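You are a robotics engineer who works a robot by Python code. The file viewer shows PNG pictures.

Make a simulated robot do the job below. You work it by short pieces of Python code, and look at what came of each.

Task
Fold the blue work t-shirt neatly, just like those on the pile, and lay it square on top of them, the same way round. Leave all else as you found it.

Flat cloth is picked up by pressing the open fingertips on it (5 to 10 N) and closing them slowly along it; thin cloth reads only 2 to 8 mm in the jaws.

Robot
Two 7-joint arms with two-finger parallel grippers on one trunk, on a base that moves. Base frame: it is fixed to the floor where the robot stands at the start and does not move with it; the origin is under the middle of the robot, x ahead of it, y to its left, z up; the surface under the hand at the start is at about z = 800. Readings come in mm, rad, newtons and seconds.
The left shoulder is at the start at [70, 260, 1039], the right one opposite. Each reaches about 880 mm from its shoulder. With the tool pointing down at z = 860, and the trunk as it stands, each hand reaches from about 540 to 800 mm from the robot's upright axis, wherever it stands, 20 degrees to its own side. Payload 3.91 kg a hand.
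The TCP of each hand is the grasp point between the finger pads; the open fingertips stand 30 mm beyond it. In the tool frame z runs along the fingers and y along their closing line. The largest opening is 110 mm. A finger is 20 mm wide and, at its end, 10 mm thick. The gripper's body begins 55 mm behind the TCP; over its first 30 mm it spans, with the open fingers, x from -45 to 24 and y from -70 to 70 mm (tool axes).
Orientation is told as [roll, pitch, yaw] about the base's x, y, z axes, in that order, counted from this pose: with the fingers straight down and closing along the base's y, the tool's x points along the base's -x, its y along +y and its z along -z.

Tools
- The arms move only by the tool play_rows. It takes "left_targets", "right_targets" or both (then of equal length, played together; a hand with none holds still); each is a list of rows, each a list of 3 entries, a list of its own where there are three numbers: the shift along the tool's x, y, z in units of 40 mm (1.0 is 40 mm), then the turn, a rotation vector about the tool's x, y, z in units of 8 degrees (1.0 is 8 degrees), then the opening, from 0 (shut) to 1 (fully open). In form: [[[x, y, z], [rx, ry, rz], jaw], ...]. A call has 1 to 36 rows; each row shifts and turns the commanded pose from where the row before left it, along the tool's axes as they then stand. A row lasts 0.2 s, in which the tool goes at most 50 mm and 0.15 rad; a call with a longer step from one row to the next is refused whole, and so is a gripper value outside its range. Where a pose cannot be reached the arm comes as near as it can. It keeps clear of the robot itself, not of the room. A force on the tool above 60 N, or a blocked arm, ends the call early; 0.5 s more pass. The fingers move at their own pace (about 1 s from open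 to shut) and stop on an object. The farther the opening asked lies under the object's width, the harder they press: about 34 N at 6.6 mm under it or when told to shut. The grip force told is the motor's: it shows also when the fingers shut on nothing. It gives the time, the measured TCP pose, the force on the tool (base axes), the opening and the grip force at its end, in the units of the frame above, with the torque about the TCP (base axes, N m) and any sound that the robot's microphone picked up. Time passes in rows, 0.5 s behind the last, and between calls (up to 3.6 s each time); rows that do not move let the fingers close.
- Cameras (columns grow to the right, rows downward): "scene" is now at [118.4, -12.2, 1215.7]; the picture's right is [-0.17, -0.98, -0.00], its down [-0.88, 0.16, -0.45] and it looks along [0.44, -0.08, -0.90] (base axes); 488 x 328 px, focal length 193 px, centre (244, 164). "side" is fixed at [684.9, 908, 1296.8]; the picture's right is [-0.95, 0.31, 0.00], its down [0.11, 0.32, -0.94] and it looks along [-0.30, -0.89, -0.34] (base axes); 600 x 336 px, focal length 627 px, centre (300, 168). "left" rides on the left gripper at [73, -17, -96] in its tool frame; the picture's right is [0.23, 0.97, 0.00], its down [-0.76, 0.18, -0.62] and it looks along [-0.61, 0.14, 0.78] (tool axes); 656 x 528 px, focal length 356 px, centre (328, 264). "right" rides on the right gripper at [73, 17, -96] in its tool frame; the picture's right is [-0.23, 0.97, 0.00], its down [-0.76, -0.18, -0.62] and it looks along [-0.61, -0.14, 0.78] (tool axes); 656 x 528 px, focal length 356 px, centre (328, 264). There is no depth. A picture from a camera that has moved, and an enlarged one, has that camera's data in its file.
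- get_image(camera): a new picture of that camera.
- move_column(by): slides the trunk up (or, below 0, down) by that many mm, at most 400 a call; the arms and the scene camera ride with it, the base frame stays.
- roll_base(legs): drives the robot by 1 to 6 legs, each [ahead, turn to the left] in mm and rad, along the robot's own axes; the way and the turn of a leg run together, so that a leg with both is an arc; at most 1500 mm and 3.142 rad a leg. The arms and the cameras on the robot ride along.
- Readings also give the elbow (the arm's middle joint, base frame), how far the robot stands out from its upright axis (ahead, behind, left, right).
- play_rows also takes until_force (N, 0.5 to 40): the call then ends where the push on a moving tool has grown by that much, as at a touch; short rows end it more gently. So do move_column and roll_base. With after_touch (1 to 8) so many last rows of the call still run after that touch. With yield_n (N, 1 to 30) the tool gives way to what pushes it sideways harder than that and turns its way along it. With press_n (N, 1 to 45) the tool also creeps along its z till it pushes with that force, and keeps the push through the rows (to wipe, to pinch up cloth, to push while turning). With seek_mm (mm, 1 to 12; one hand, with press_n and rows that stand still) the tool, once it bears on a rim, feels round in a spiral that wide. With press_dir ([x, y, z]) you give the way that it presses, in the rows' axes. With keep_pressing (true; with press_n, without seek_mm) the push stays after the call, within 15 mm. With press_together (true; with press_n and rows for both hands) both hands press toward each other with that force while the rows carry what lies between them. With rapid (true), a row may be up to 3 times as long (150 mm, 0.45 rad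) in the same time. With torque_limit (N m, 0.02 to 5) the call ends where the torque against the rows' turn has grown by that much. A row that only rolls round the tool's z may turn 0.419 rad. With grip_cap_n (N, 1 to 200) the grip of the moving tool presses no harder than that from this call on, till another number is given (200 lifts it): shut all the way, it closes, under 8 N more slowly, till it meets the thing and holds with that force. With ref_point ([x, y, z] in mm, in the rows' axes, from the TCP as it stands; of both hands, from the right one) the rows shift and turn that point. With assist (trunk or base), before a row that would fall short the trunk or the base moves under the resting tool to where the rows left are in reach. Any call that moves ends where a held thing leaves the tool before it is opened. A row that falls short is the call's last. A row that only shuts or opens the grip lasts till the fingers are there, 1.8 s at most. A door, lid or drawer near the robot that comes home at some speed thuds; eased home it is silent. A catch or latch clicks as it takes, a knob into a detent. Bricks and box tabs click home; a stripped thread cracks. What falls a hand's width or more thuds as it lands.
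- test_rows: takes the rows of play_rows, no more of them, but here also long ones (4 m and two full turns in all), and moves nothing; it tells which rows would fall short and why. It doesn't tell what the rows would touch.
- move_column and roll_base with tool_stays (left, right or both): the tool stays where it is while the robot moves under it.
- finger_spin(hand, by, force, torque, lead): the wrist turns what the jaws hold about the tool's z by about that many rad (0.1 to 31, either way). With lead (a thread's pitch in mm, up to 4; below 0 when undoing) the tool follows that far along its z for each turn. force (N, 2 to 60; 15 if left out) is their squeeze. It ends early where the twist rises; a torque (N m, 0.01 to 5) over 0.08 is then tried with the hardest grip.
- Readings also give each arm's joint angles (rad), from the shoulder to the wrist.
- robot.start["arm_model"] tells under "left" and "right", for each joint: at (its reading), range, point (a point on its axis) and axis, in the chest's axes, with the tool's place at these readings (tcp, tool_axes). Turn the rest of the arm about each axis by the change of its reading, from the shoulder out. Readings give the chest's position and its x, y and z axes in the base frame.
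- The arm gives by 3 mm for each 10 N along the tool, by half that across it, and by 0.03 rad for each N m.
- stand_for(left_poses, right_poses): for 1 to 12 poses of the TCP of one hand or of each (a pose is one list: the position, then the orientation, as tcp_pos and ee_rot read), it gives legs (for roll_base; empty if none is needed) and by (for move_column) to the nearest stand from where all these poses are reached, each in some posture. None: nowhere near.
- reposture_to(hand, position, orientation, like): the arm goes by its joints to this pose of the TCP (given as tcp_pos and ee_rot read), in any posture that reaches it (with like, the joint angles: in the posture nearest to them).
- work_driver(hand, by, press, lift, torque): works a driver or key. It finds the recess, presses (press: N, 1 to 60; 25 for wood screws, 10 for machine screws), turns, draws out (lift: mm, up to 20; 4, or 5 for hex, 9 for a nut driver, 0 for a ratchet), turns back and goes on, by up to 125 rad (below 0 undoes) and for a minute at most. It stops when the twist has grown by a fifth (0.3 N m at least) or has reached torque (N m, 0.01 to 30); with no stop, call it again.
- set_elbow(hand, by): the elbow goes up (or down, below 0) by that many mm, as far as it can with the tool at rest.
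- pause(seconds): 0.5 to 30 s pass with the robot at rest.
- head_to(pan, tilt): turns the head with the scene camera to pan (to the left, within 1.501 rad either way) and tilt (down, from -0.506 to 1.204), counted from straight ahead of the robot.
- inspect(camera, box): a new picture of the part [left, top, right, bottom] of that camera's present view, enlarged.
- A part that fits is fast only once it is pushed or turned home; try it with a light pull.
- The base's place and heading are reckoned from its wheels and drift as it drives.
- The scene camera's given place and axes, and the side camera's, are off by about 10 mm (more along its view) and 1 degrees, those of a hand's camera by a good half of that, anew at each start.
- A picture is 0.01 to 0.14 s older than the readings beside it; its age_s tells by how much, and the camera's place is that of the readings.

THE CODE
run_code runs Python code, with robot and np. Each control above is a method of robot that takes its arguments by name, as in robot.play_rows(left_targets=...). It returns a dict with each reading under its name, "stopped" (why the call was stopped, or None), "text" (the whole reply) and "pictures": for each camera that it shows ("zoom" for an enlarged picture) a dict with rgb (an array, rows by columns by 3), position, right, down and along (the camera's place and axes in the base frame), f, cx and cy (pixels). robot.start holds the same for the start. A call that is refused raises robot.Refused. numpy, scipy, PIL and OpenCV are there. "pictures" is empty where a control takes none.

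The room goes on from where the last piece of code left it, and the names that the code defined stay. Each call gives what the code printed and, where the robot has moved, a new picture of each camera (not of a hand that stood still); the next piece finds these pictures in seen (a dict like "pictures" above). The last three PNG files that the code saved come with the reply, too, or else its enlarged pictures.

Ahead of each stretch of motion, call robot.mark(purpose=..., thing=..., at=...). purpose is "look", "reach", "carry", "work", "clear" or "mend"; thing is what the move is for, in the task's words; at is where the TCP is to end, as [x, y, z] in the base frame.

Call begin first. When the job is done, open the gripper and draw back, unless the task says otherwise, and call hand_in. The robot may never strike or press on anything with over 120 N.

Request:
begin()

```text
The code runs in /workdir/runs/start0.
time_s: 0.0
left_tcp_pos: [579.5, 159.3, 1019.5]
left_ee_rot: [-0.002, 0.0, -0.002]
left_contact_force: [0.0, 0.0, 0.0]
left_moment: [0.0, 0.0, 0.0]
left_opening: 110.0
left_grasp_force: 0.0
left_joint angles: [2.318, 0.148, -2.21, 1.33, -1.29, 0.829, 2.623]
left_elbow: [360.0, 292.0, 1282.0]
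right_tcp_pos: [453.9, -370.5, 1033.7]
right_ee_rot: [0.0, 0.0, -0.002]
right_contact_force: [0.0, 0.0, 0.0]
right_moment: [0.0, 0.0, 0.0]
right_opening: 110.0
right_grasp_force: 0.0
right_joint angles: [2.662, 0.693, -2.395, 1.878, -1.353, 0.728, 2.494]
right_elbow: [231.0, -486.0, 1299.0]
trunk travel left (down, up): [-549.0, 391.0]
robot x, y, heading: [4.1, 3.0, -0.003]
stands out: [630.0, 280.0, 370.0, 570.0]
chest position: [0.2, -0.1, 1039.1]
chest axes: [[1.0, 0.0, -0.0002], [0.0, 1.0, 0.0001], [0.0002, -0.0001, 1.0]]
head pan, tilt: [-0.176, 1.108]
at 0 s; pictures: scene, right, left, side
```

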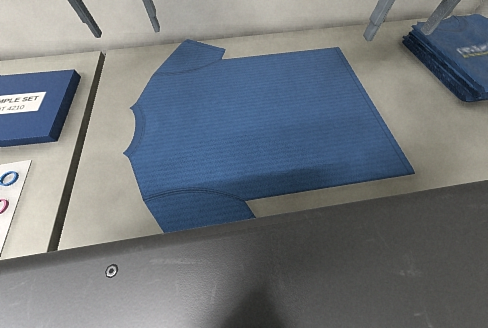

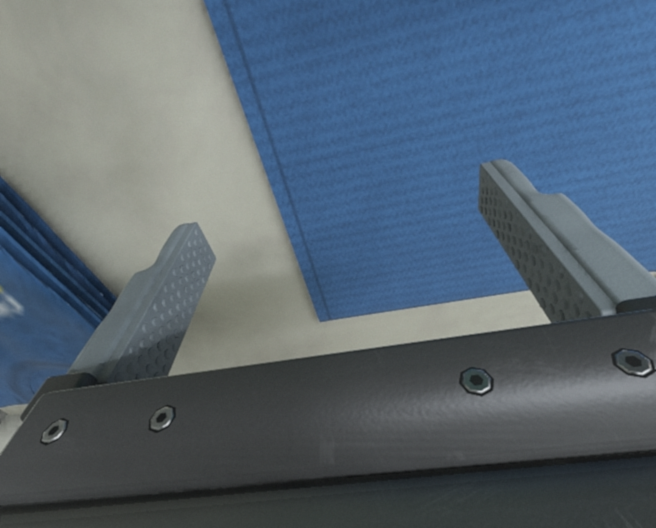

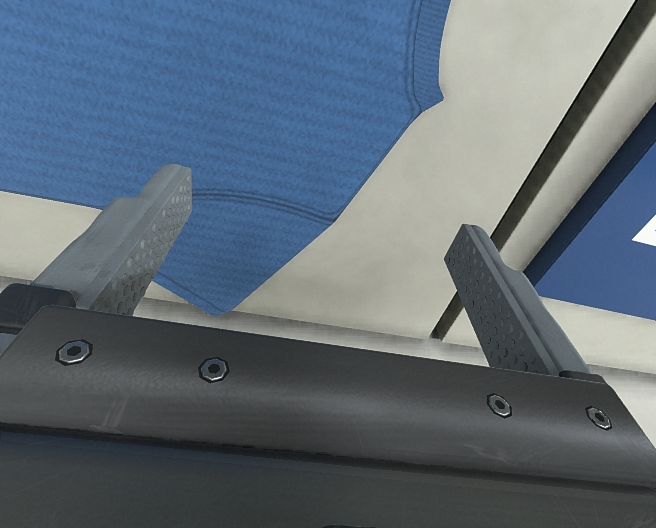

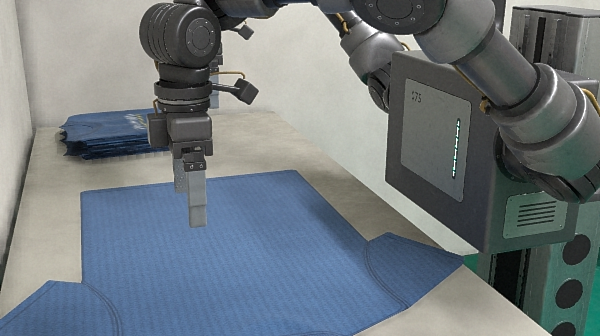

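```python
import numpy as np, json
from PIL import Image
print(robot.start.keys())
print(robot.start['arm_model'])
for k,v in robot.start['pictures'].items():
    print(k,{a:b for a,b in v.items() if a!='rgb'})
r=robot.inspect(camera='side',box=[40,90,200,180])
Image.fromarray(r['pictures']['zoom']['rgb']).save('a.png')
r=robot.inspect(camera='scene',box=[380,0,488,110])
Image.fromarray(r['pictures']['zoom']['rgb']).save('b.png')
r=robot.inspect(camera='scene',box=[100,20,430,240])
Image.fromarray(r['pictures']['zoom']['rgb']).save('c.png')
print({a:b for a,b in r['pictures']['zoom'].items() if a!='rgb'})
```

```text
dict_keys(['stopped', 'text', 'time_s', 'left_tcp_pos', 'left_ee_rot', 'left_contact_force', 'left_moment', 'left_opening', 'left_grasp_force', 'left_joint angles', 'left_elbow', 'right_tcp_pos', 'right_ee_rot', 'right_contact_force', 'right_moment', 'right_opening', 'right_grasp_force', 'right_joint angles', 'right_elbow', 'trunk travel left (down, up)', 'robot x, y, heading', 'stands out', 'chest position', 'chest axes', 'head pan, tilt', 'pictures', 'arm_model'])
{'left': {'at': [2.3171, 0.14923, -2.20959, 1.32907, -1.2905, 0.82921, 2.62393], 'range': [[-1.15192, 2.96706], [-0.40143, 2.56563], [-2.56563, 2.56563], [0.03491, 2.51327], [-1.46608, 1.46608], [-2.00713, 2.00713], [-3.00197, 3.00197]], 'point': [[69.8, 187.9, 0.1], [69.8, 260.3, 0.1], [152.2, 277.1, 76.3], [359.8, 291.9, 243.1], [529.3, 131.6, 222.9], [579.0, 159.8, 170.5], [579.1, 159.7, 115.5]], 'axis': [[0.0, -1.0, 0.0001], [-0.679, 0.0001, 0.7341], [-0.7259, -0.1487, -0.6715], [0.4801, 0.5895, -0.6496], [-0.587, -0.3344, -0.7373], [-0.4936, 0.8697, -0.0015], [-0.0006, 0.0013, 1.0]], 'slides': [False, False, False, False, False, False, False], 'tcp': [579.1, 159.5, -19.5], 'tool_axes': [[-1.0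, 0.0015, -0.0006], [0.0015, 1.0, -0.0013], [0.0006, -0.0013, -1.0]]}, 'right': {'at': [2.66128, 0.69272, -2.39442, 1.87728, -1.35298, 0.7271, 2.4939], 'range': [[-1.15192, 2.96706], [-0.40143, 2.56563], [-2.56563, 2.56563], [0.03491, 2.51327], [-1.46608, 1.46608], [-2.00713, 2.00713], [-3.00197, 3.00197]], 'point': [[69.8, -187.7, 0.1], [69.8, -260.0, 0.1], [110.2, -332.5, 77.6], [230.7, -485.5, 259.8], [412.6, -339.0, 242.8], [453.6, -370.2, 184.9], [453.6, -370.2, 129.9]], 'axis': [[0.0, -1.0, 0.0001], [0.8869, 0.0, -0.4619], [0.3554, -0.6386, 0.6825], [-0.3863, 0.5646, 0.7294], [0.5957, -0.451, 0.6646], [0.6041, 0.7969, -0.0007], [-0.0004, -0.0005, -1.0]], 'slides': [False, False, False, False, False, False, False], 'tcp': [453.6, -370.3, -5.1], 'tool_axes': [[-1.0, 0.0009, 0.0004], [0.0009, 1.0, -0.0005], [-0.0004, -0.0005, -1.0]]}}
scene {'position': array([ 118.4,  -12.2, 1215.7]), 'right': array([-1.745e-01, -9.846e-01, -1.000e-04]), 'down': array([-0.8812,  0.1562, -0.4461]), 'along': array([ 0.4393, -0.0778, -0.895 ]), 'f': 192.7, 'cx': 244.0, 'cy': 164.0, 'age_s': 0.085}
right {'position': array([ 381.2, -353.3, 1129. ]), 'right': array([0.2278, 0.9737, 0.0016]), 'down': array([ 0.7615, -0.1792,  0.6228]), 'along': array([ 0.6068, -0.1406, -0.7824]), 'f': 355.6, 'cx': 328.0, 'cy': 264.0, 'age_s': 0.108}
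left {'position': array([ 506.7,  142.7, 1115.1]), 'right': array([-2.260e-01,  9.741e-01,  8.000e-04]), 'down': array([0.7612, 0.1761, 0.6242]), 'along': array([ 0.6079,  0.1417, -0.7812]), 'f': 355.6, 'cx': 328.0, 'cy': 264.0, 'age_s': 0.091}
side {'position': array([ 684.9,  908. , 1296.8]), 'right': array([-0.9495,  0.3138,  0.    ]), 'down': array([ 0.1056,  0.3195, -0.9417]), 'along': array([-0.2955, -0.8941, -0.3365]), 'f': 627.0, 'cx': 300.0, 'cy': 168.0, 'age_s': 0.105}
{'position': array([ 118.4,  -12.2, 1215.7]), 'right': array([-1.745e-01, -9.846e-01, -1.000e-04]), 'down': array([-0.8812,  0.1562, -0.4461]), 'along': array([ 0.4393, -0.0778, -0.895 ]), 'f': 285.0, 'cx': 212.9, 'cy': 214.3, 'age_s': 0.085}
at 0 s; pictures: a.png, b.png, c.png
```

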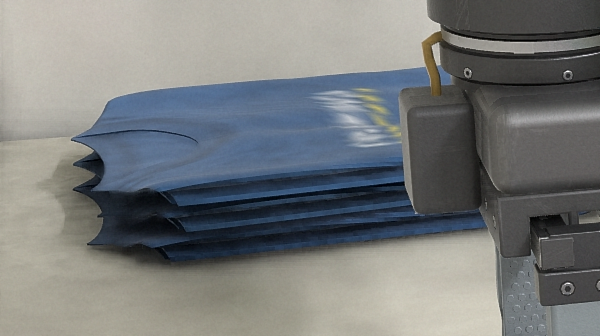

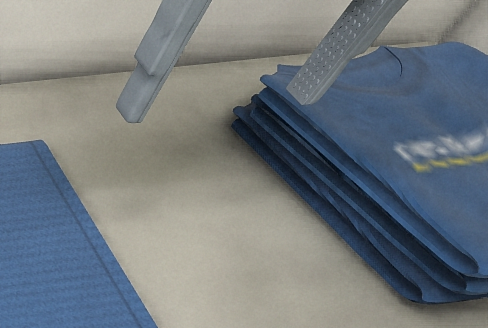

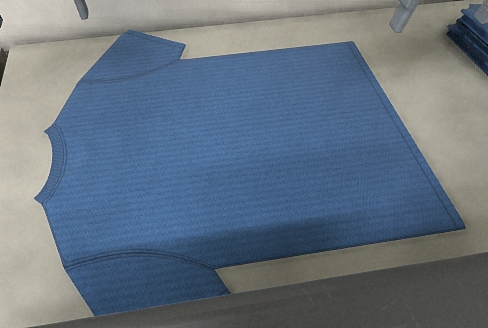

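```python
S0=robot.start['pictures']
robot.mark(purpose='look',thing='the pile of folded shirts',at=[454,-370,1034])
r=robot.head_to(pan=-0.85,tilt=0.75)
print(r['text'])
P1=robot.get_image(camera='scene')['pictures']['scene']
print({a:b for a,b in P1.items() if a!='rgb'})
```

```text
time_s: 1.4
left_tcp_pos: [579.5, 159.3, 1019.5]
left_ee_rot: [-0.002, 0.0, -0.002]
left_contact_force: [-0.2, 0.0, 0.1]
left_moment: [0.0, -0.02, 0.0]
left_opening: 110.0
left_grasp_force: 0.1
left_joint angles: [2.318, 0.148, -2.21, 1.328, -1.29, 0.829, 2.623]
left_elbow: [360.0, 292.0, 1282.0]
right_tcp_pos: [453.9, -370.5, 1033.7]
right_ee_rot: [0.0, 0.0, -0.002]
right_contact_force: [0.0, -0.1, 0.0]
right_moment: [0.01, 0.0, 0.0]
right_opening: 110.0
right_grasp_force: 0.1
right_joint angles: [2.662, 0.693, -2.395, 1.878, -1.353, 0.728, 2.494]
right_elbow: [231.0, -486.0, 1299.0]
trunk travel left (down, up): [-549.0, 391.0]
robot x, y, heading: [4.1, 3.0, -0.003]
stands out: [630.0, 280.0, 370.0, 570.0]
chest position: [0.2, -0.1, 1039.1]
chest axes: [[1.0, 0.0, -0.0002], [0.0, 1.0, 0.0001], [0.0002, -0.0001, 1.0]]
head pan, tilt: [-0.852, 0.75]
{'position': array([ 112.1,  -70.8, 1245.1]), 'right': array([-0.7523, -0.6589,  0.    ]), 'down': array([-0.4496,  0.5133, -0.731 ]), 'along': array([ 0.4816, -0.55  , -0.6823]), 'f': 192.7, 'cx': 244.0, 'cy': 164.0, 'age_s': 0.108}
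at 1 s; pictures: scene, side
```

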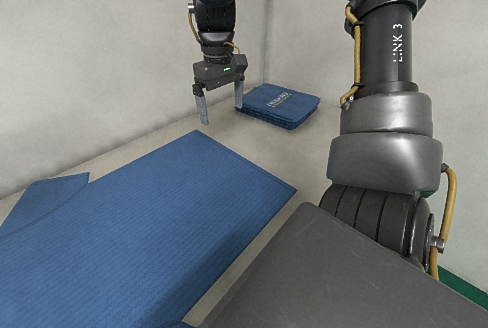

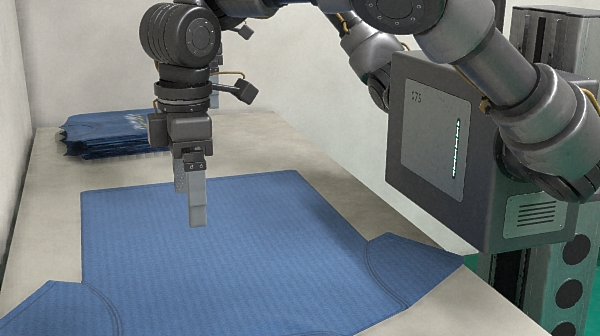

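```python
import cv2
def ray(p,u,v):
    d=np.array(p['along'])+np.array(p['right'])*(u-p['cx'])/p['f']+np.array(p['down'])*(v-p['cy'])/p['f']
    return d
def onz(p,u,v,z=800):
    d=ray(p,u,v); o=np.array(p['position'])
    return o+d*(z-o[2])/d[2]
def proj(p,X):
    d=np.array(X,float)-np.array(p['position'])
    zz=d@np.array(p['along'])
    return np.stack([p['cx']+p['f']*(d@np.array(p['right']))/zz,p['cy']+p['f']*(d@np.array(p['down']))/zz],-1)
def ortho(p,x0,x1,y0,y1,z=800,s=1.0,grid=50):
    # picture: up=+x, left=+y
    H=int((x1-x0)*s);W=int((y1-y0)*s)
    xs=x1-(np.arange(H)+.5)/s; ys=y1-(np.arange(W)+.5)/s
    X=np.stack(np.broadcast_arrays(xs[:,None],ys[None,:],z),-1).astype(float)
    uv=proj(p,X).astype(np.float32)
    back=((X-np.array(p['position']))@np.array(p['along']))<=0
    im=cv2.remap(np.ascontiguousarray(p['rgb']),uv[...,0]-.5,uv[...,1]-.5,cv2.INTER_CUBIC)
    im[back]=0
    if grid:
        ov=im.copy()
        for x in range(int(np.ceil(x0/grid))*grid,int(x1)+1,grid):
            r_=int((x1-x)*s); cv2.line(ov,(0,r_),(W,r_),(255,255,0),1)
        for y in range(int(np.ceil(y0/grid))*grid,int(y1)+1,grid):
            c=int((y1-y)*s); cv2.line(ov,(c,0),(c,H),(255,255,0),1)
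        im=cv2.addWeighted(im,.8,ov,.2,0)
        for x in range(int(np.ceil(x0/grid))*grid,int(x1)+1,grid):
            r_=int((x1-x)*s); cv2.putText(im,str(x),(2,r_-2),0,.35,(255,60,60),1)
        for y in range(int(np.ceil(y0/grid))*grid,int(y1)+1,grid):
            c=int((y1-y)*s); cv2.putText(im,str(y),(c+1,12),0,.33,(255,60,60),1)
    return im
def save(im,n): Image.fromarray(im).save(n)
def zoom(cam,box): return robot.inspect(camera=cam,box=box)['pictures']['zoom']
Z1=zoom('scene',[228,75,328,142])
save(cv2.resize(Z1['rgb'],None,fx=2,fy=2,interpolation=cv2.INTER_CUBIC),'a.png')
save(ortho(Z1,380,800,-850,-420,z=845,s=2),'b.png')
save(ortho(S0['scene'],100,850,-750,500,s=1),'c.png')
```

```text
at 1 s; pictures: a.png, b.png, c.png
```

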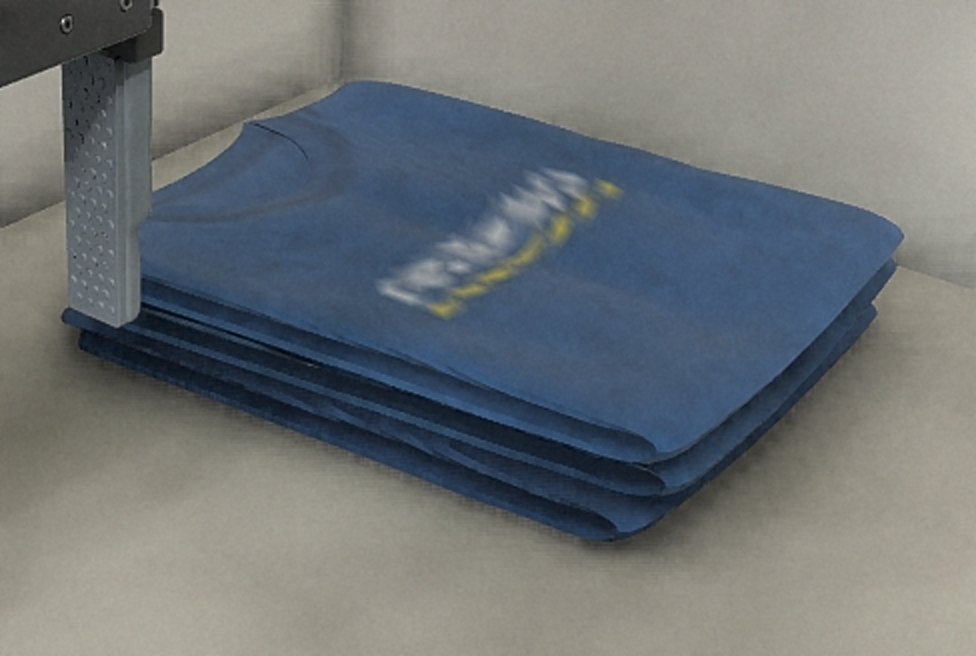

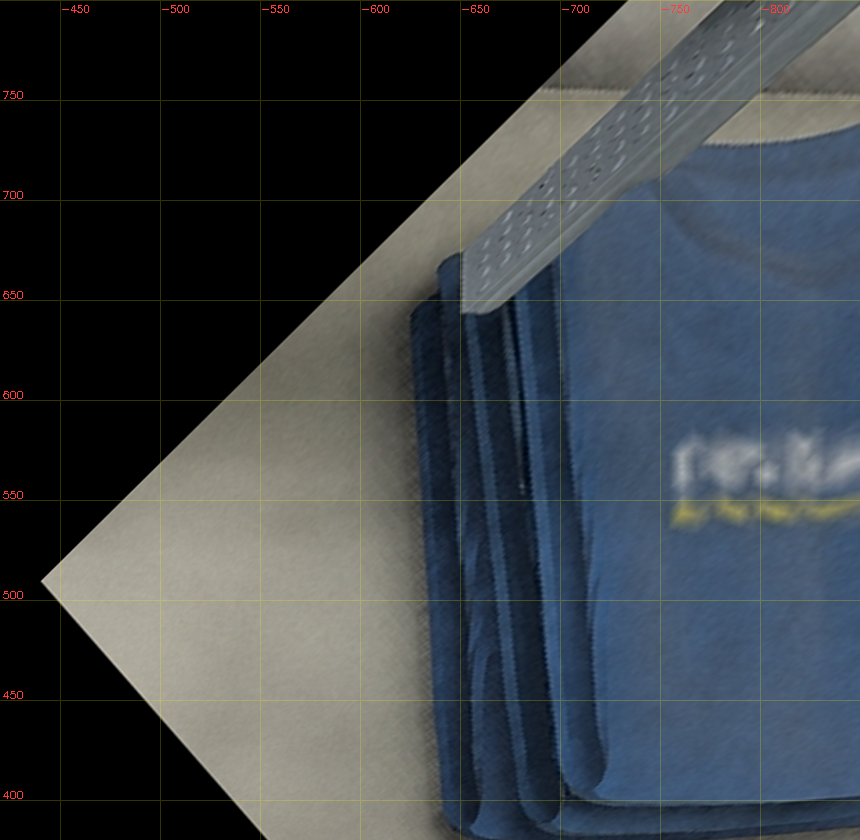

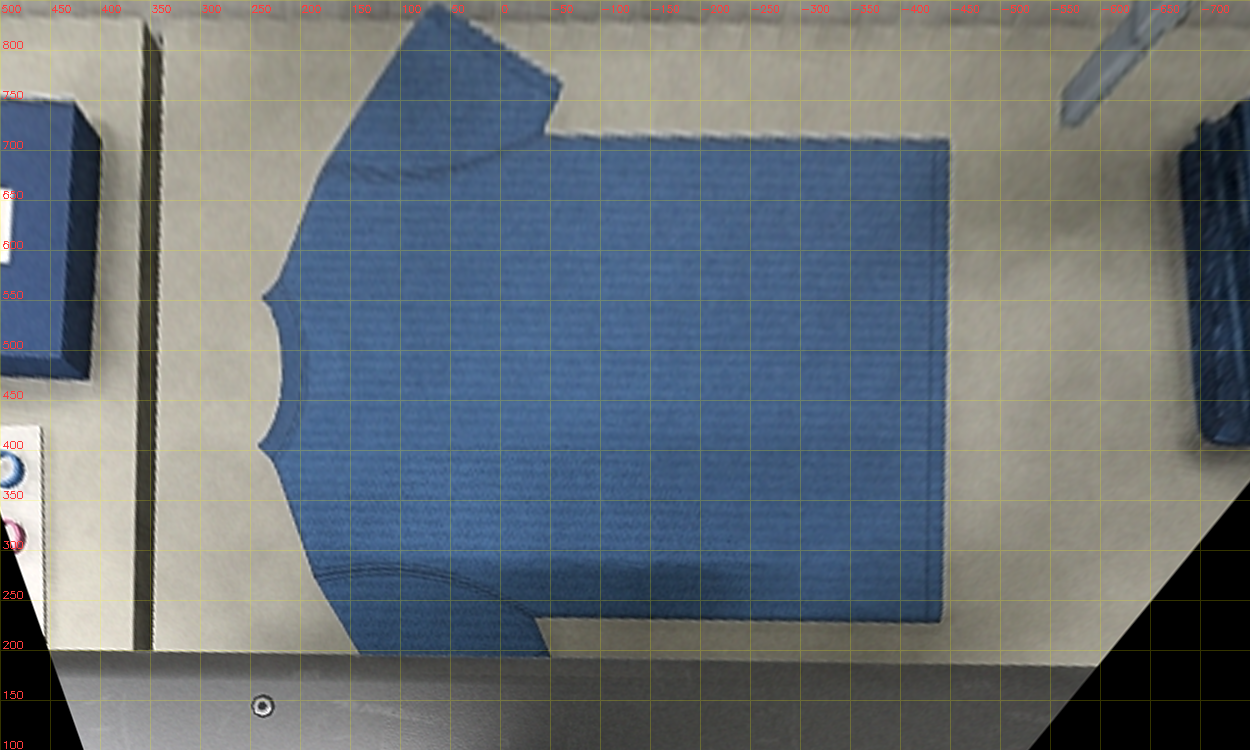

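```python
save(ortho(Z1,340,800,-1000,-620,z=858,s=2),'a.png')
save(ortho(S0['side'],0,900,-1100,400,s=0.8),'b.png')
a=ortho(S0['left'],200,900,-600,400,s=1.0); b=ortho(S0['right'],200,900,-600,400,s=1.0)
a[:,600:]=b[:,600:]
save(a,'c.png')
```

```text
at 1 s; pictures: a.png, b.png, c.png
```

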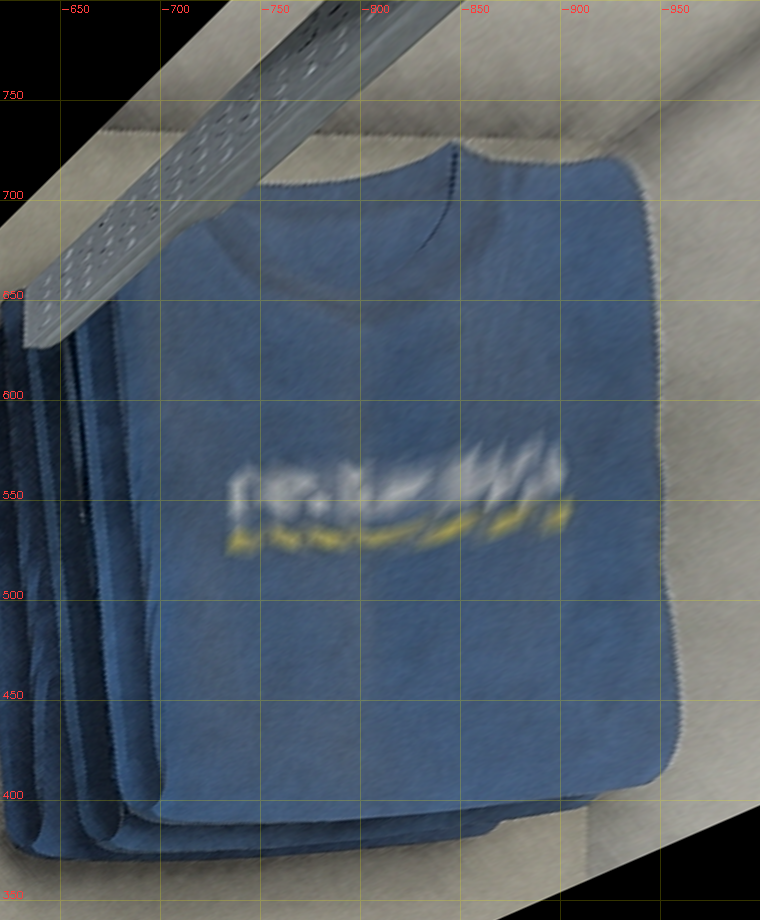

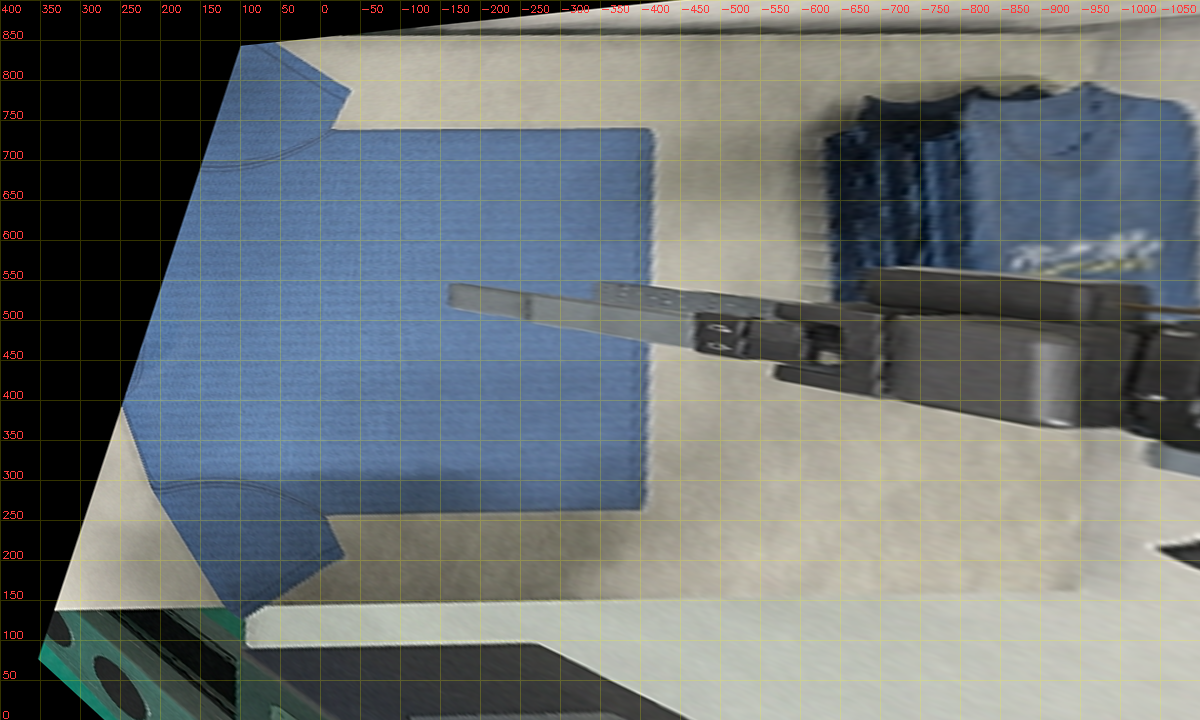

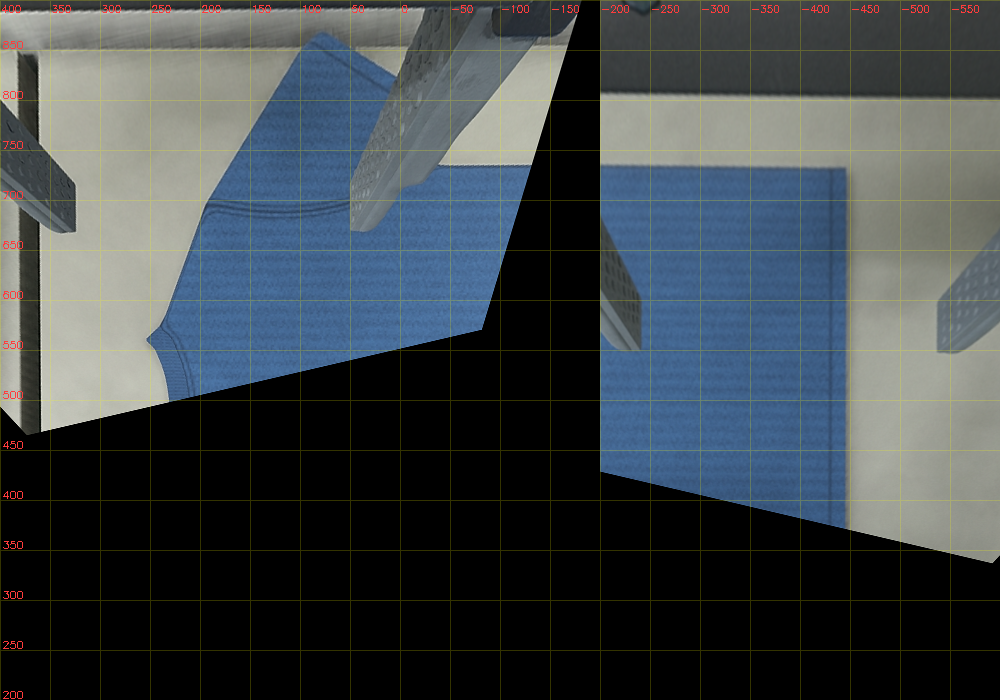

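```python
ZL=zoom('left',[130,150,480,370]); save(ZL['rgb'],'a.png')
ZS=zoom('side',[340,210,520,320]); save(ZS['rgb'],'b.png')
ZS2=zoom('side',[0,100,330,290]); save(ZS2['rgb'],'c.png')
for z in (ZL,ZS,ZS2): print(z['rgb'].shape,z['f'],z['cx'],z['cy'])
```

```text
(528, 656, 3) 666.4 371.1 271.5
(336, 600, 3) 1915.2 -97.1 -128.3
(336, 600, 3) 1108.8 530.5 120.3
at 1 s; pictures: a.png, b.png, c.png
```

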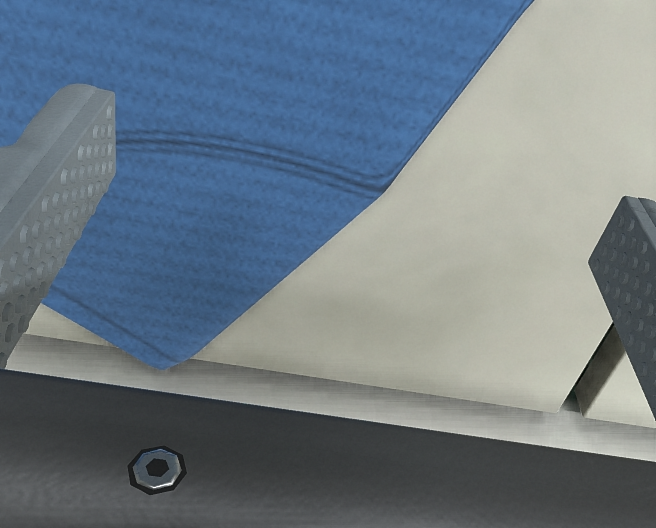

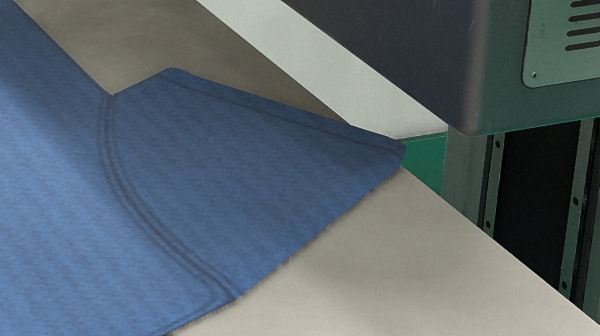

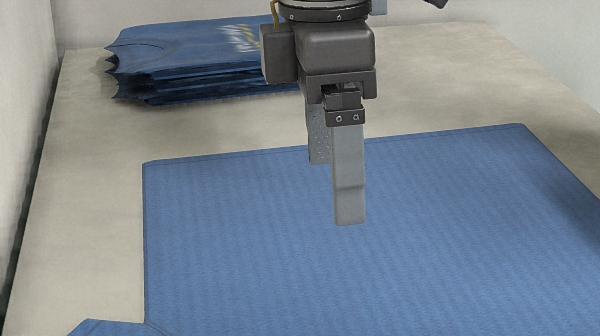

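```python
def bluemask(rgb):
    f=rgb.astype(float); 
    return ((f[...,2]-f[...,0])/(f.sum(-1)+10)>0.11).astype(np.uint8)
def poly(p,eps=1.2,up=4,minA=2000):
    rgb=cv2.resize(p['rgb'],None,fx=up,fy=up,interpolation=cv2.INTER_CUBIC)
    m=bluemask(rgb); m=cv2.morphologyEx(m,cv2.MORPH_OPEN,np.ones((3,3),np.uint8))
    cs,_=cv2.findContours(m,cv2.RETR_EXTERNAL,cv2.CHAIN_APPROX_NONE)
    c=max(cs,key=cv2.contourArea)
    return (cv2.approxPolyDP(c,eps*up,True)[:,0,:]+.5)/up,(c[:,0,:]+.5)/up
for n,p in [('scene0',S0['scene']),('scene1',P1),('left',S0['left']),('right',S0['right']),('side',S0['side'])]:
    q,c=poly(p)
    print(n)
    for u,v in q: print('  ',(round(u,1),round(v,1)),onz(p,u,v)[:2].round(0))
```

```text
scene0
   (np.float64(123.9), np.float64(152.9)) [405. 240.]
   (np.float64(131.4), np.float64(162.6)) [374. 219.]
   (np.float64(143.6), np.float64(200.4)) [273. 185.]
   (np.float64(164.6), np.float64(232.4)) [197. 139.]
   (np.float64(254.6), np.float64(217.6)) [194. -48.]
   (np.float64(244.9), np.float64(202.1)) [230. -34.]
   (np.float64(249.9), np.float64(199.4)) [234. -46.]
   (np.float64(413.9), np.float64(173.1)) [ 229. -438.]
   (np.float64(400.4), np.float64(148.4)) [ 297. -443.]
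   (np.float64(338.4), np.float64(47.9)) [ 706. -446.]
   (np.float64(223.1), np.float64(60.1)) [711. -47.]
   (np.float64(221.4), np.float64(57.9)) [723. -43.]
   (np.float64(224.4), np.float64(52.1)) [752. -57.]
   (np.float64(223.4), np.float64(48.9)) [770. -56.]
   (np.float64(191.4), np.float64(40.4)) [837.  50.]
   (np.float64(185.6), np.float64(40.6)) [839.  70.]
   (np.float64(154.6), np.float64(73.6)) [684. 173.]
   (np.float64(137.6), np.float64(101.6)) [573. 218.]
   (np.float64(130.9), np.float64(107.9)) [552. 235.]
   (np.float64(135.4), np.float64(115.4)) [522. 220.]
   (np.float64(135.6), np.float64(130.6)) [469. 216.]
   (np.float64(131.4), np.float64(143.6)) [430. 224.]
scene1
   (np.float64(296.4), np.float64(190.1)) [ 235. -446.]
   (np.float64(197.1), np.float64(130.4)) [ 708. -455.]
   (np.float64(90.1), np.float64(183.4)) [723. -54.]
   (np.float64(87.6), np.float64(182.9)) [731. -50.]
   (np.float64(88.4), np.float64(172.6)) [778. -68.]
   (np.float64(35.1), np.float64(181.9)) [857.  55.]
   (np.float64(26.6), np.float64(189.6)) [838.  79.]
   (np.float64(0.1), np.float64(226.9)) [734. 147.]
   (np.float64(0.1), np.float64(327.9)) [471. 175.]
   (np.float64(194.9), np.float64(327.9)) [211. -52.]
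   (np.float64(181.6), np.float64(322.4)) [235. -41.]
   (np.float64(180.9), np.float64(320.9)) [238. -42.]
left
   (np.float64(0.1), np.float64(0.1)) [570. -82.]
   (np.float64(0.1), np.float64(190.4)) [ 734. -132.]
   (np.float64(102.6), np.float64(209.6)) [735. -38.]
   (np.float64(116.6), np.float64(197.4)) [717. -22.]
   (np.float64(132.1), np.float64(197.6)) [714.  -7.]
   (np.float64(137.9), np.float64(195.9)) [711.  -2.]
   (np.float64(154.4), np.float64(174.4)) [683.  16.]
   (np.float64(166.1), np.float64(164.9)) [671.  27.]
   (np.float64(177.4), np.float64(164.1)) [668.  37.]
   (np.float64(189.1), np.float64(167.6)) [669.  48.]
   (np.float64(191.4), np.float64(170.4)) [671.  50.]
   (np.float64(191.9), np.float64(211.4)) [716.  50.]
   (np.float64(152.4), np.float64(280.4)) [823.   4.]
   (np.float64(214.1), np.float64(315.6)) [867.  77.]
   (np.float64(222.1), np.float64(314.4)) [863.  87.]
   (np.float64(234.4), np.float64(307.6)) [847. 101.]
   (np.float64(331.4), np.float64(224.6)) [700. 191.]
   (np.float64(409.9), np.float64(124.1)) [585. 234.]
   (np.float64(422.6), np.float64(111.4)) [573. 240.]
   (np.float64(442.1), np.float64(100.6)) [561. 253.]
   (np.float64(443.4), np.float64(98.1)) [559. 253.]
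   (np.float64(438.4), np.float64(83.1)) [550. 244.]
   (np.float64(438.6), np.float64(59.9)) [535. 238.]
   (np.float64(442.6), np.float64(31.4)) [517. 233.]
   (np.float64(450.6), np.float64(0.1)) [498. 231.]
right
   (np.float64(203.9), np.float64(0.1)) [ 371. -445.]
   (np.float64(313.9), np.float64(305.9)) [ 700. -446.]
   (np.float64(320.6), np.float64(320.9)) [ 730. -445.]
   (np.float64(528.1), np.float64(289.1)) [ 733. -177.]
   (np.float64(526.1), np.float64(282.6)) [ 721. -181.]
   (np.float64(478.6), np.float64(208.1)) [ 600. -241.]
   (np.float64(480.6), np.float64(165.6)) [ 552. -241.]
   (np.float64(482.6), np.float64(163.4)) [ 550. -239.]
   (np.float64(496.9), np.float64(159.9)) [ 549. -226.]
   (np.float64(504.4), np.float64(159.6)) [ 550. -219.]
   (np.float64(512.4), np.float64(163.4)) [ 556. -211.]
   (np.float64(538.9), np.float64(192.6)) [ 595. -182.]
   (np.float64(546.6), np.float64(194.4)) [ 599. -174.]
   (np.float64(561.9), np.float64(193.4)) [ 601. -159.]
   (np.float64(565.6), np.float64(195.6)) [ 605. -154.]
   (np.float64(595.6), np.float64(226.4)) [ 652. -116.]
   (np.float64(619.1), np.float64(244.4)) [684. -84.]
   (np.float64(647.4), np.float64(270.1)) [733. -41.]
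   (np.float64(655.9), np.float64(270.6)) [737. -31.]
   (np.float64(655.9), np.float64(0.1)) [ 448. -118.]
side
   (np.float64(477.9), np.float64(255.9)) [102. 102.]
   (np.float64(474.9), np.float64(254.6)) [104.  96.]
   (np.float64(460.6), np.float64(256.4)) [130.  94.]
   (np.float64(390.4), np.float64(233.1)) [203. -25.]
   (np.float64(385.6), np.float64(233.6)) [212. -26.]
   (np.float64(367.6), np.float64(242.6)) [258.  -3.]
   (np.float64(295.1), np.float64(171.1)) [ 266. -395.]
   (np.float64(285.9), np.float64(170.6)) [ 286. -405.]
   (np.float64(206.6), np.float64(179.6)) [ 471. -404.]
   (np.float64(207.4), np.float64(224.4)) [ 513. -167.]
   (np.float64(205.4), np.float64(226.4)) [ 518. -160.]
   (np.float64(193.6), np.float64(228.4)) [ 540. -158.]
   (np.float64(188.6), np.float64(226.1)) [ 548. -171.]
   (np.float64(186.1), np.float64(193.9)) [ 528. -333.]
   (np.float64(175.9), np.float64(193.4)) [ 548. -343.]
   (np.float64(172.6), np.float64(182.6)) [ 546. -409.]
   (np.float64(91.6), np.float64(190.6)) [ 717. -415.]
   (np.float64(81.6), np.float64(193.9)) [ 737. -403.]
   (np.float64(82.9), np.float64(276.9)) [736. -33.]
   (np.float64(81.6), np.float64(283.4)) [738. -13.]
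   (np.float64(47.9), np.float64(281.6)) [788. -35.]
   (np.float64(0.1), np.float64(319.6)) [847.  57.]
   (np.float64(0.1), np.float64(335.9)) [843.  99.]
   (np.float64(352.6), np.float64(335.9)) [392. 248.]
   (np.float64(410.4), np.float64(306.4)) [284. 207.]
   (np.float64(462.1), np.float64(263.6)) [142. 117.]
   (np.float64(475.4), np.float64(272.1)) [137. 149.]
at 1 s; pictures: none, as the robot has not moved
```

```python
from scipy.spatial.transform import Rotation as Rot
R0=np.diag([-1.,1,-1])
def rpy2R(rpy): return Rot.from_euler('xyz',rpy).as_matrix()@R0
def R2rpy(R): return Rot.from_matrix(R@R0.T).as_euler('xyz')
def pose(r,h): return np.array(r[h+'_tcp_pos'],float),rpy2R(r[h+'_ee_rot'])
st=robot.start
def tips(r,h,op=110):
    p,R=pose(r,h)
    return {(sx,sy,o):p+R@np.array([10*sx,sy*(op/2+o),30]) for sx in(-1,1) for sy in(-1,1) for o in (0,10)}
def crop(p,box,k,pts=None):
    im=cv2.resize(p['rgb'][box[1]:box[3],box[0]:box[2]],None,fx=k,fy=k,interpolation=cv2.INTER_CUBIC)
    if pts is not None:
        for X in pts:
            u,v=proj(p,X); cv2.circle(im,(int((u-box[0])*k),int((v-box[1])*k)),2,(255,0,0),-1)
    return im
for h in('left','right'):
    print(h,{k:proj(S0[h],X).round(1).tolist() for k,X in tips(st,h).items() if k[2]==0})
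a=np.vstack([crop(S0['left'],[140,140,500,280],3,tips(st,'left').values()),crop(S0['right'],[170,140,530,280],3,tips(st,'right').values())])
save(a,'a.png')
allt=list(tips(st,'left').values())+list(tips(st,'right').values())
a=np.vstack([crop(S0['scene'],[70,10,190,50],8,allt),crop(S0['scene'],[340,10,460,50],8,allt),crop(P1,[160,90,280,130],8,allt)])
save(a,'b.png')
save(crop(S0['side'],[150,150,240,240],8,allt),'c.png')
```

```text
left {(-1, -1, 0): [187.9, 208.8], (-1, 1, 0): [441.9, 257.8], (1, -1, 0): [187.3, 162.3], (1, 1, 0): [462.4, 220.4]}
right {(-1, -1, 0): [211.9, 259.1], (-1, 1, 0): [465.9, 209.9], (1, -1, 0): [191.2, 221.6], (1, 1, 0): [466.4, 163.5]}
at 1 s; pictures: a.png, b.png, c.png
```

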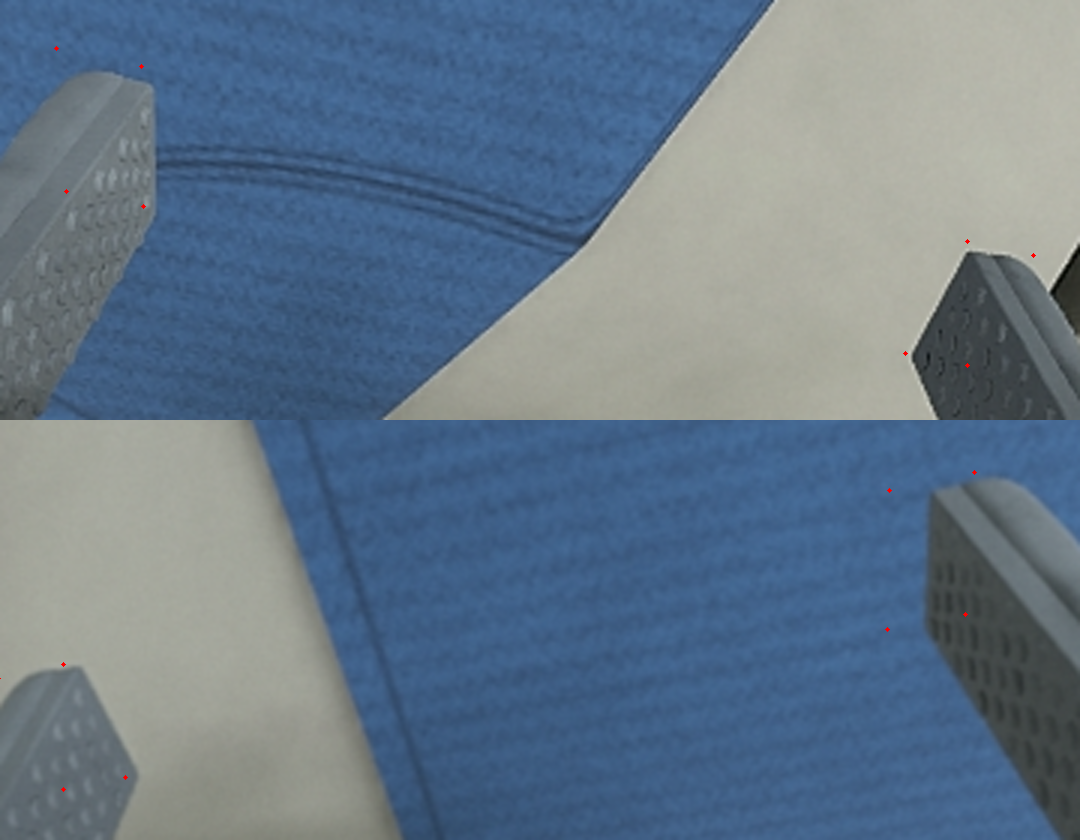

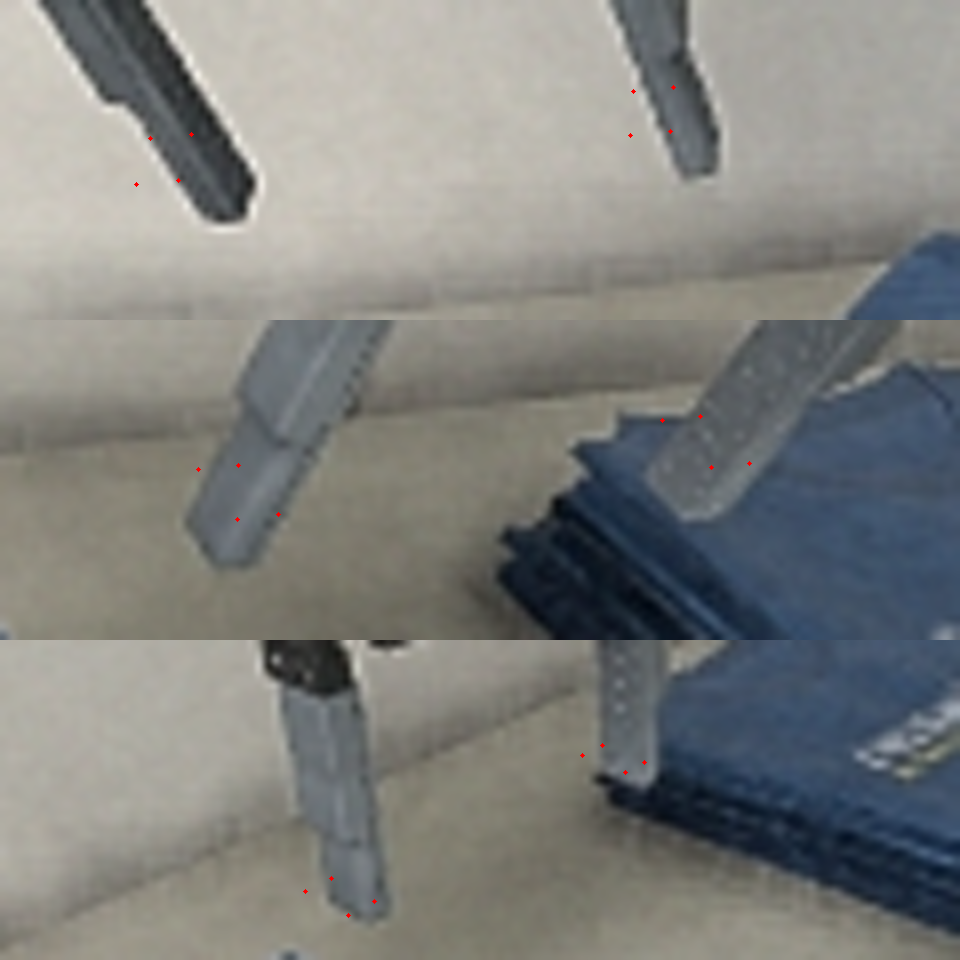

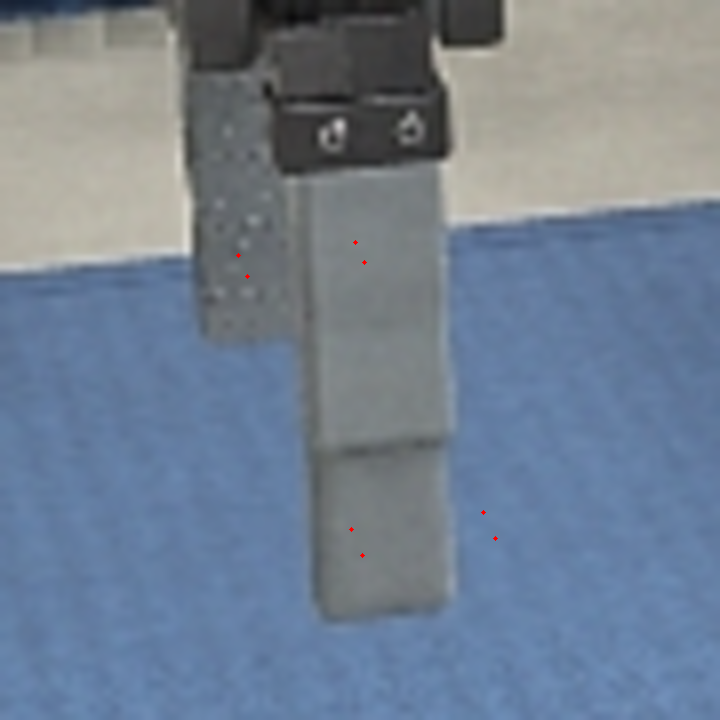

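```python
from scipy.optimize import least_squares
CAL={c:np.zeros(6) for c in('scene','side','left','right')}
def corr(p,c,par=None):
    par=CAL[c] if par is None else par
    M=np.stack([p['right'],p['down'],p['along']],1).astype(float)
    U,_,Vt=np.linalg.svd(M); M=U@Vt
    M2=M@Rot.from_rotvec(par[3:]).as_matrix()
    q=dict(p); q['position']=np.array(p['position'])+M@par[:3]; q['right'],q['down'],q['along']=M2.T
    return q
views={'s0':(S0['scene'],'scene'),'s1':(P1,'scene'),'L':(S0['left'],'left'),'R':(S0['right'],'right'),'D':(S0['side'],'side')}
obs={'hemFar':{'s0':(338.7,47.5),'s1':(197.1,130.2),'R':(320.8,321.3),'D':(81,192.5)},
'hemNear':{'s0':(414.3,173.3),'s1':(296.8,190.1),'D':(295.5,170.3)},
'pitFar':{'s0':(221.3,59.8),'s1':(88.5,183.6),'D':(82.6,283.6)},
'pitNear':{'s0':(244.8,201),'s1':(180.7,321.5),'D':(367.3,242.7)},
'slvFarLow':{'s0':(224.8,48.9),'s1':(88.9,172.3),'D':(48.5,280.8)},
'slvFarTip':{'s0':(188.3,39.6),'s1':(32,181.5),'L':(217.5,316.8)},
'colFar':{'s0':(130.6,107.9),'L':(443.8,99.4)},
'shFar':{'s0':(154.6,73.6),'L':(334,222)},
'shNear':{'s0':(143.6,200.4),'D':(410,307)},
'colNear':{'s0':(123.5,152.9)},'slvNearLow':{'D':(388,232.5)},'slvNearTip':{'D':(465,258)}}
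def tp(h,x,y,z=30,r=st):
    p,R=pose(r,h); return p+R@np.array([x,y,z])
known=[('L',tp('left',9,-55),(191,168.7)),('L',tp('left',-9,-55),(192,210.7)),('L',tp('left',9,55),(463.3,223.7)),('L',tp('left',-9,55),(444,259)),
('R',tp('right',9,-55),(197,222.3)),('R',tp('right',-9,-55),(216,258.3)),('R',tp('right',9,55),(480.7,163.7)),('R',tp('right',-9,55),(478.7,210)),
('s0',tp('left',-9,55),(101.9,32.9)),('s0',tp('left',9,55),(100.6,37.4)),('s0',tp('left',9,-55),(155,32.3)),
('s0',tp('right',9,55),(371.9,40.6)),('s0',tp('right',-9,-55),(420.8,29.6)),('s0',tp('right',9,-55),(426.3,35)),
('s1',tp('right',-9,-55),(235.4,106.9)),('s1',tp('right',9,-55),(240.4,108.4)),('s1',tp('right',9,55),(208.7,123.8)),
('D',tp('left',-9,-55),(175.6,192.6)),('D',tp('left',0,62),(198.1,226.9))]
names=list(obs); cams=list(CAL)
def unpack(x): return {c:x[6*i:6*i+6] for i,c in enumerate(cams)},x[24],{n:x[25+2*i:27+2*i] for i,n in enumerate(names)}
def res(x):
    C,z,P=unpack(x); V={k:corr(p,c,C[c]) for k,(p,c) in views.items()}; o=[]
    for n in names:
        for k,uv in obs[n].items(): o+=list((proj(V[k],[*P[n],z])-uv)/(1.2 if k in'LRD' else .7))
    for k,X,uv in known: o+=list((proj(V[k],X)-uv)/(1.5 if k in 'LR' else .8))
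    for c in cams:
        s=1 if c in('scene','side') else .55
        o+=list(C[c][:3]/(np.array([8,8,14])*s))+list(C[c][3:]/(.015*s))
    o.append((z-802)/5)
    return np.array(o)
x0=np.r_[np.zeros(24),802,np.concatenate([onz(views[list(obs[n])[0]][0],*list(obs[n].values())[0])[:2] for n in names])]
sol=least_squares(res,x0,x_scale=np.r_[np.tile([1,1,1,.002,.002,.002],4),np.ones(len(x0)-24)])
C,z,PT=unpack(sol.x); print(z,sol.cost,np.abs(sol.fun).max())
for c in cams: print(c,C[c][:3].round(1),np.degrees(C[c][3:]).round(2))
for n in names: print(n,PT[n].round(1))
CAL.update(C)
```

```text
802.80897697919 18.26096785968732 1.6895743572341158
scene [  3.7  -1.6 -14. ] [ 0.05 -0.69 -0.73]
side [-2.1 -1.6 -1.7] [ 0.75  0.62 -0.28]
left [-0.3 -0.6 -1.1] [ 0.19 -0.29  0.08]
right [-2.4 -0.2  4.1] [ 0.15 -0.36 -0.27]
hemFar [ 723.3 -448.4]
hemNear [ 233.7 -446.9]
pitFar [726.  -34.3]
pitNear [231.2 -33.9]
slvFarLow [778.  -53.1]
slvFarTip [863.1  78.5]
colFar [558.2 250.7]
shFar [692.9 189.7]
shNear [268.1 192.4]
colNear [404.2 252.4]
slvNearLow [179.6 -56.9]
slvNearTip [99.4 78.6]
at 1 s; pictures: none, as the robot has not moved
```

```python
def zc(cam,box): return corr(zoom(cam,box),cam)
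Z1c=corr(Z1,'scene')
ZP=zc('side',[52,100,162,165])
save(cv2.resize(ZP['rgb'],None,fx=2,fy=2,interpolation=cv2.INTER_CUBIC),'a.png')
ZQ=zc('scene',[228,80,310,135])
save(cv2.resize(ZQ['rgb'],None,fx=2,fy=2,interpolation=cv2.INTER_CUBIC),'b.png')
def tri(lst):
    A=np.zeros((3,3));b=np.zeros(3)
    for p,u,v in lst:
        d=ray(p,u,v);d/=np.linalg.norm(d);M=np.eye(3)-np.outer(d,d);A+=M;b+=M@p['position']
    X=np.linalg.solve(A,b)
    return X.round(1),[ (proj(p,X)-[u,v]).round(1) for p,u,v in lst]
```

```text
at 1 s; pictures: a.png, b.png
```

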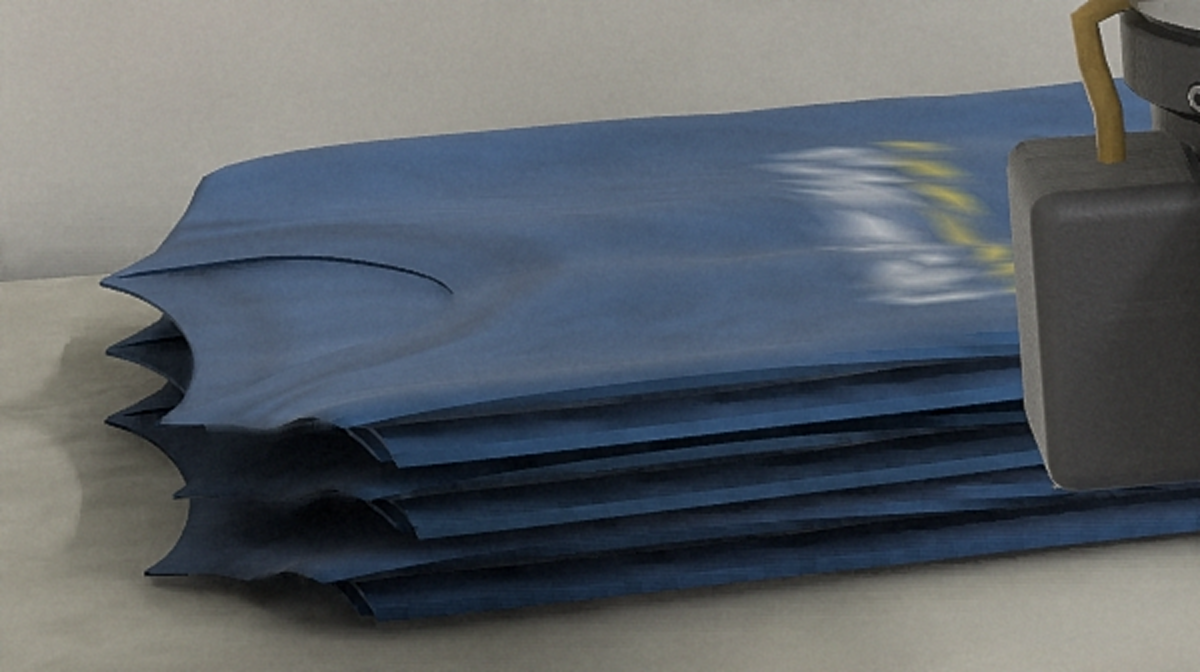

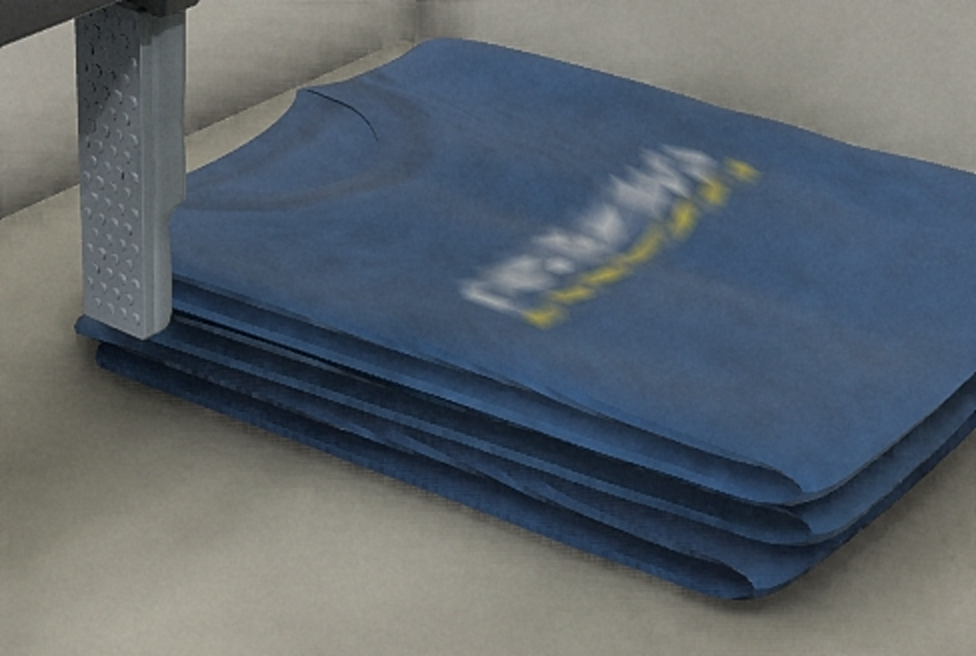

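```python
print('collar R',tri([(ZP,100/2,283/2),(ZQ,297/2,90/2)]))
print('print L',tri([(ZP,868/2,299/2),(ZQ,462/2,290/2)]))
print('print R yellow',tri([(ZP,915/2,146/2),(ZQ,745/2,168/2)]))
print('shoulder R',tri([(ZP,204/2,178/2),(ZQ,425/2,42/2)]))
print('neck line end',tri([(ZP,453/2,294/2),(ZQ,378/2,138/2)]))
print('bottom L far',tri([(ZP,378/2,620/2),(ZQ,100/2,365/2)]))
S0c=corr(S0['scene'],'scene'); P1c=corr(P1,'scene'); Dc=corr(S0['side'],'side')
save(np.hstack([ortho(Z1c,340,820,-1000,-620,z=855,s=1.6),ortho(ZP,340,820,-1000,-620,z=855,s=1.6)]),'a.png')
save(ortho(Dc,0,950,-1150,300,z=801,s=0.8),'b.png')
save(ortho(P1c,0,950,-1150,300,z=801,s=0.8),'c.png')
```

```text
collar R (array([ 775.6, -881.1,  842.1]), [array([-1.2, -2.7]), array([0.1, 1.8])])
print L (array([ 585.8, -754.6,  853.8]), [array([0.4, 0.8]), array([-0. , -0.6])])
print R yellow (array([ 560.7, -915.9,  855.9]), [array([-1.4, -3. ]), array([0. , 2.3])])
shoulder R (array([ 748.6, -940.5,  854.3]), [array([-1.1, -2.6]), array([0. , 1.7])])
neck line end (array([ 689.1, -832.3,  851.4]), [array([ -6.6, -14.6]), array([ 0.3, 10.3])])
bottom L far (array([ 712.1, -683.2,  803.5]), [array([-1.4, -2.5]), array([0.2, 1.7])])
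at 1 s; pictures: a.png, b.png, c.png
```

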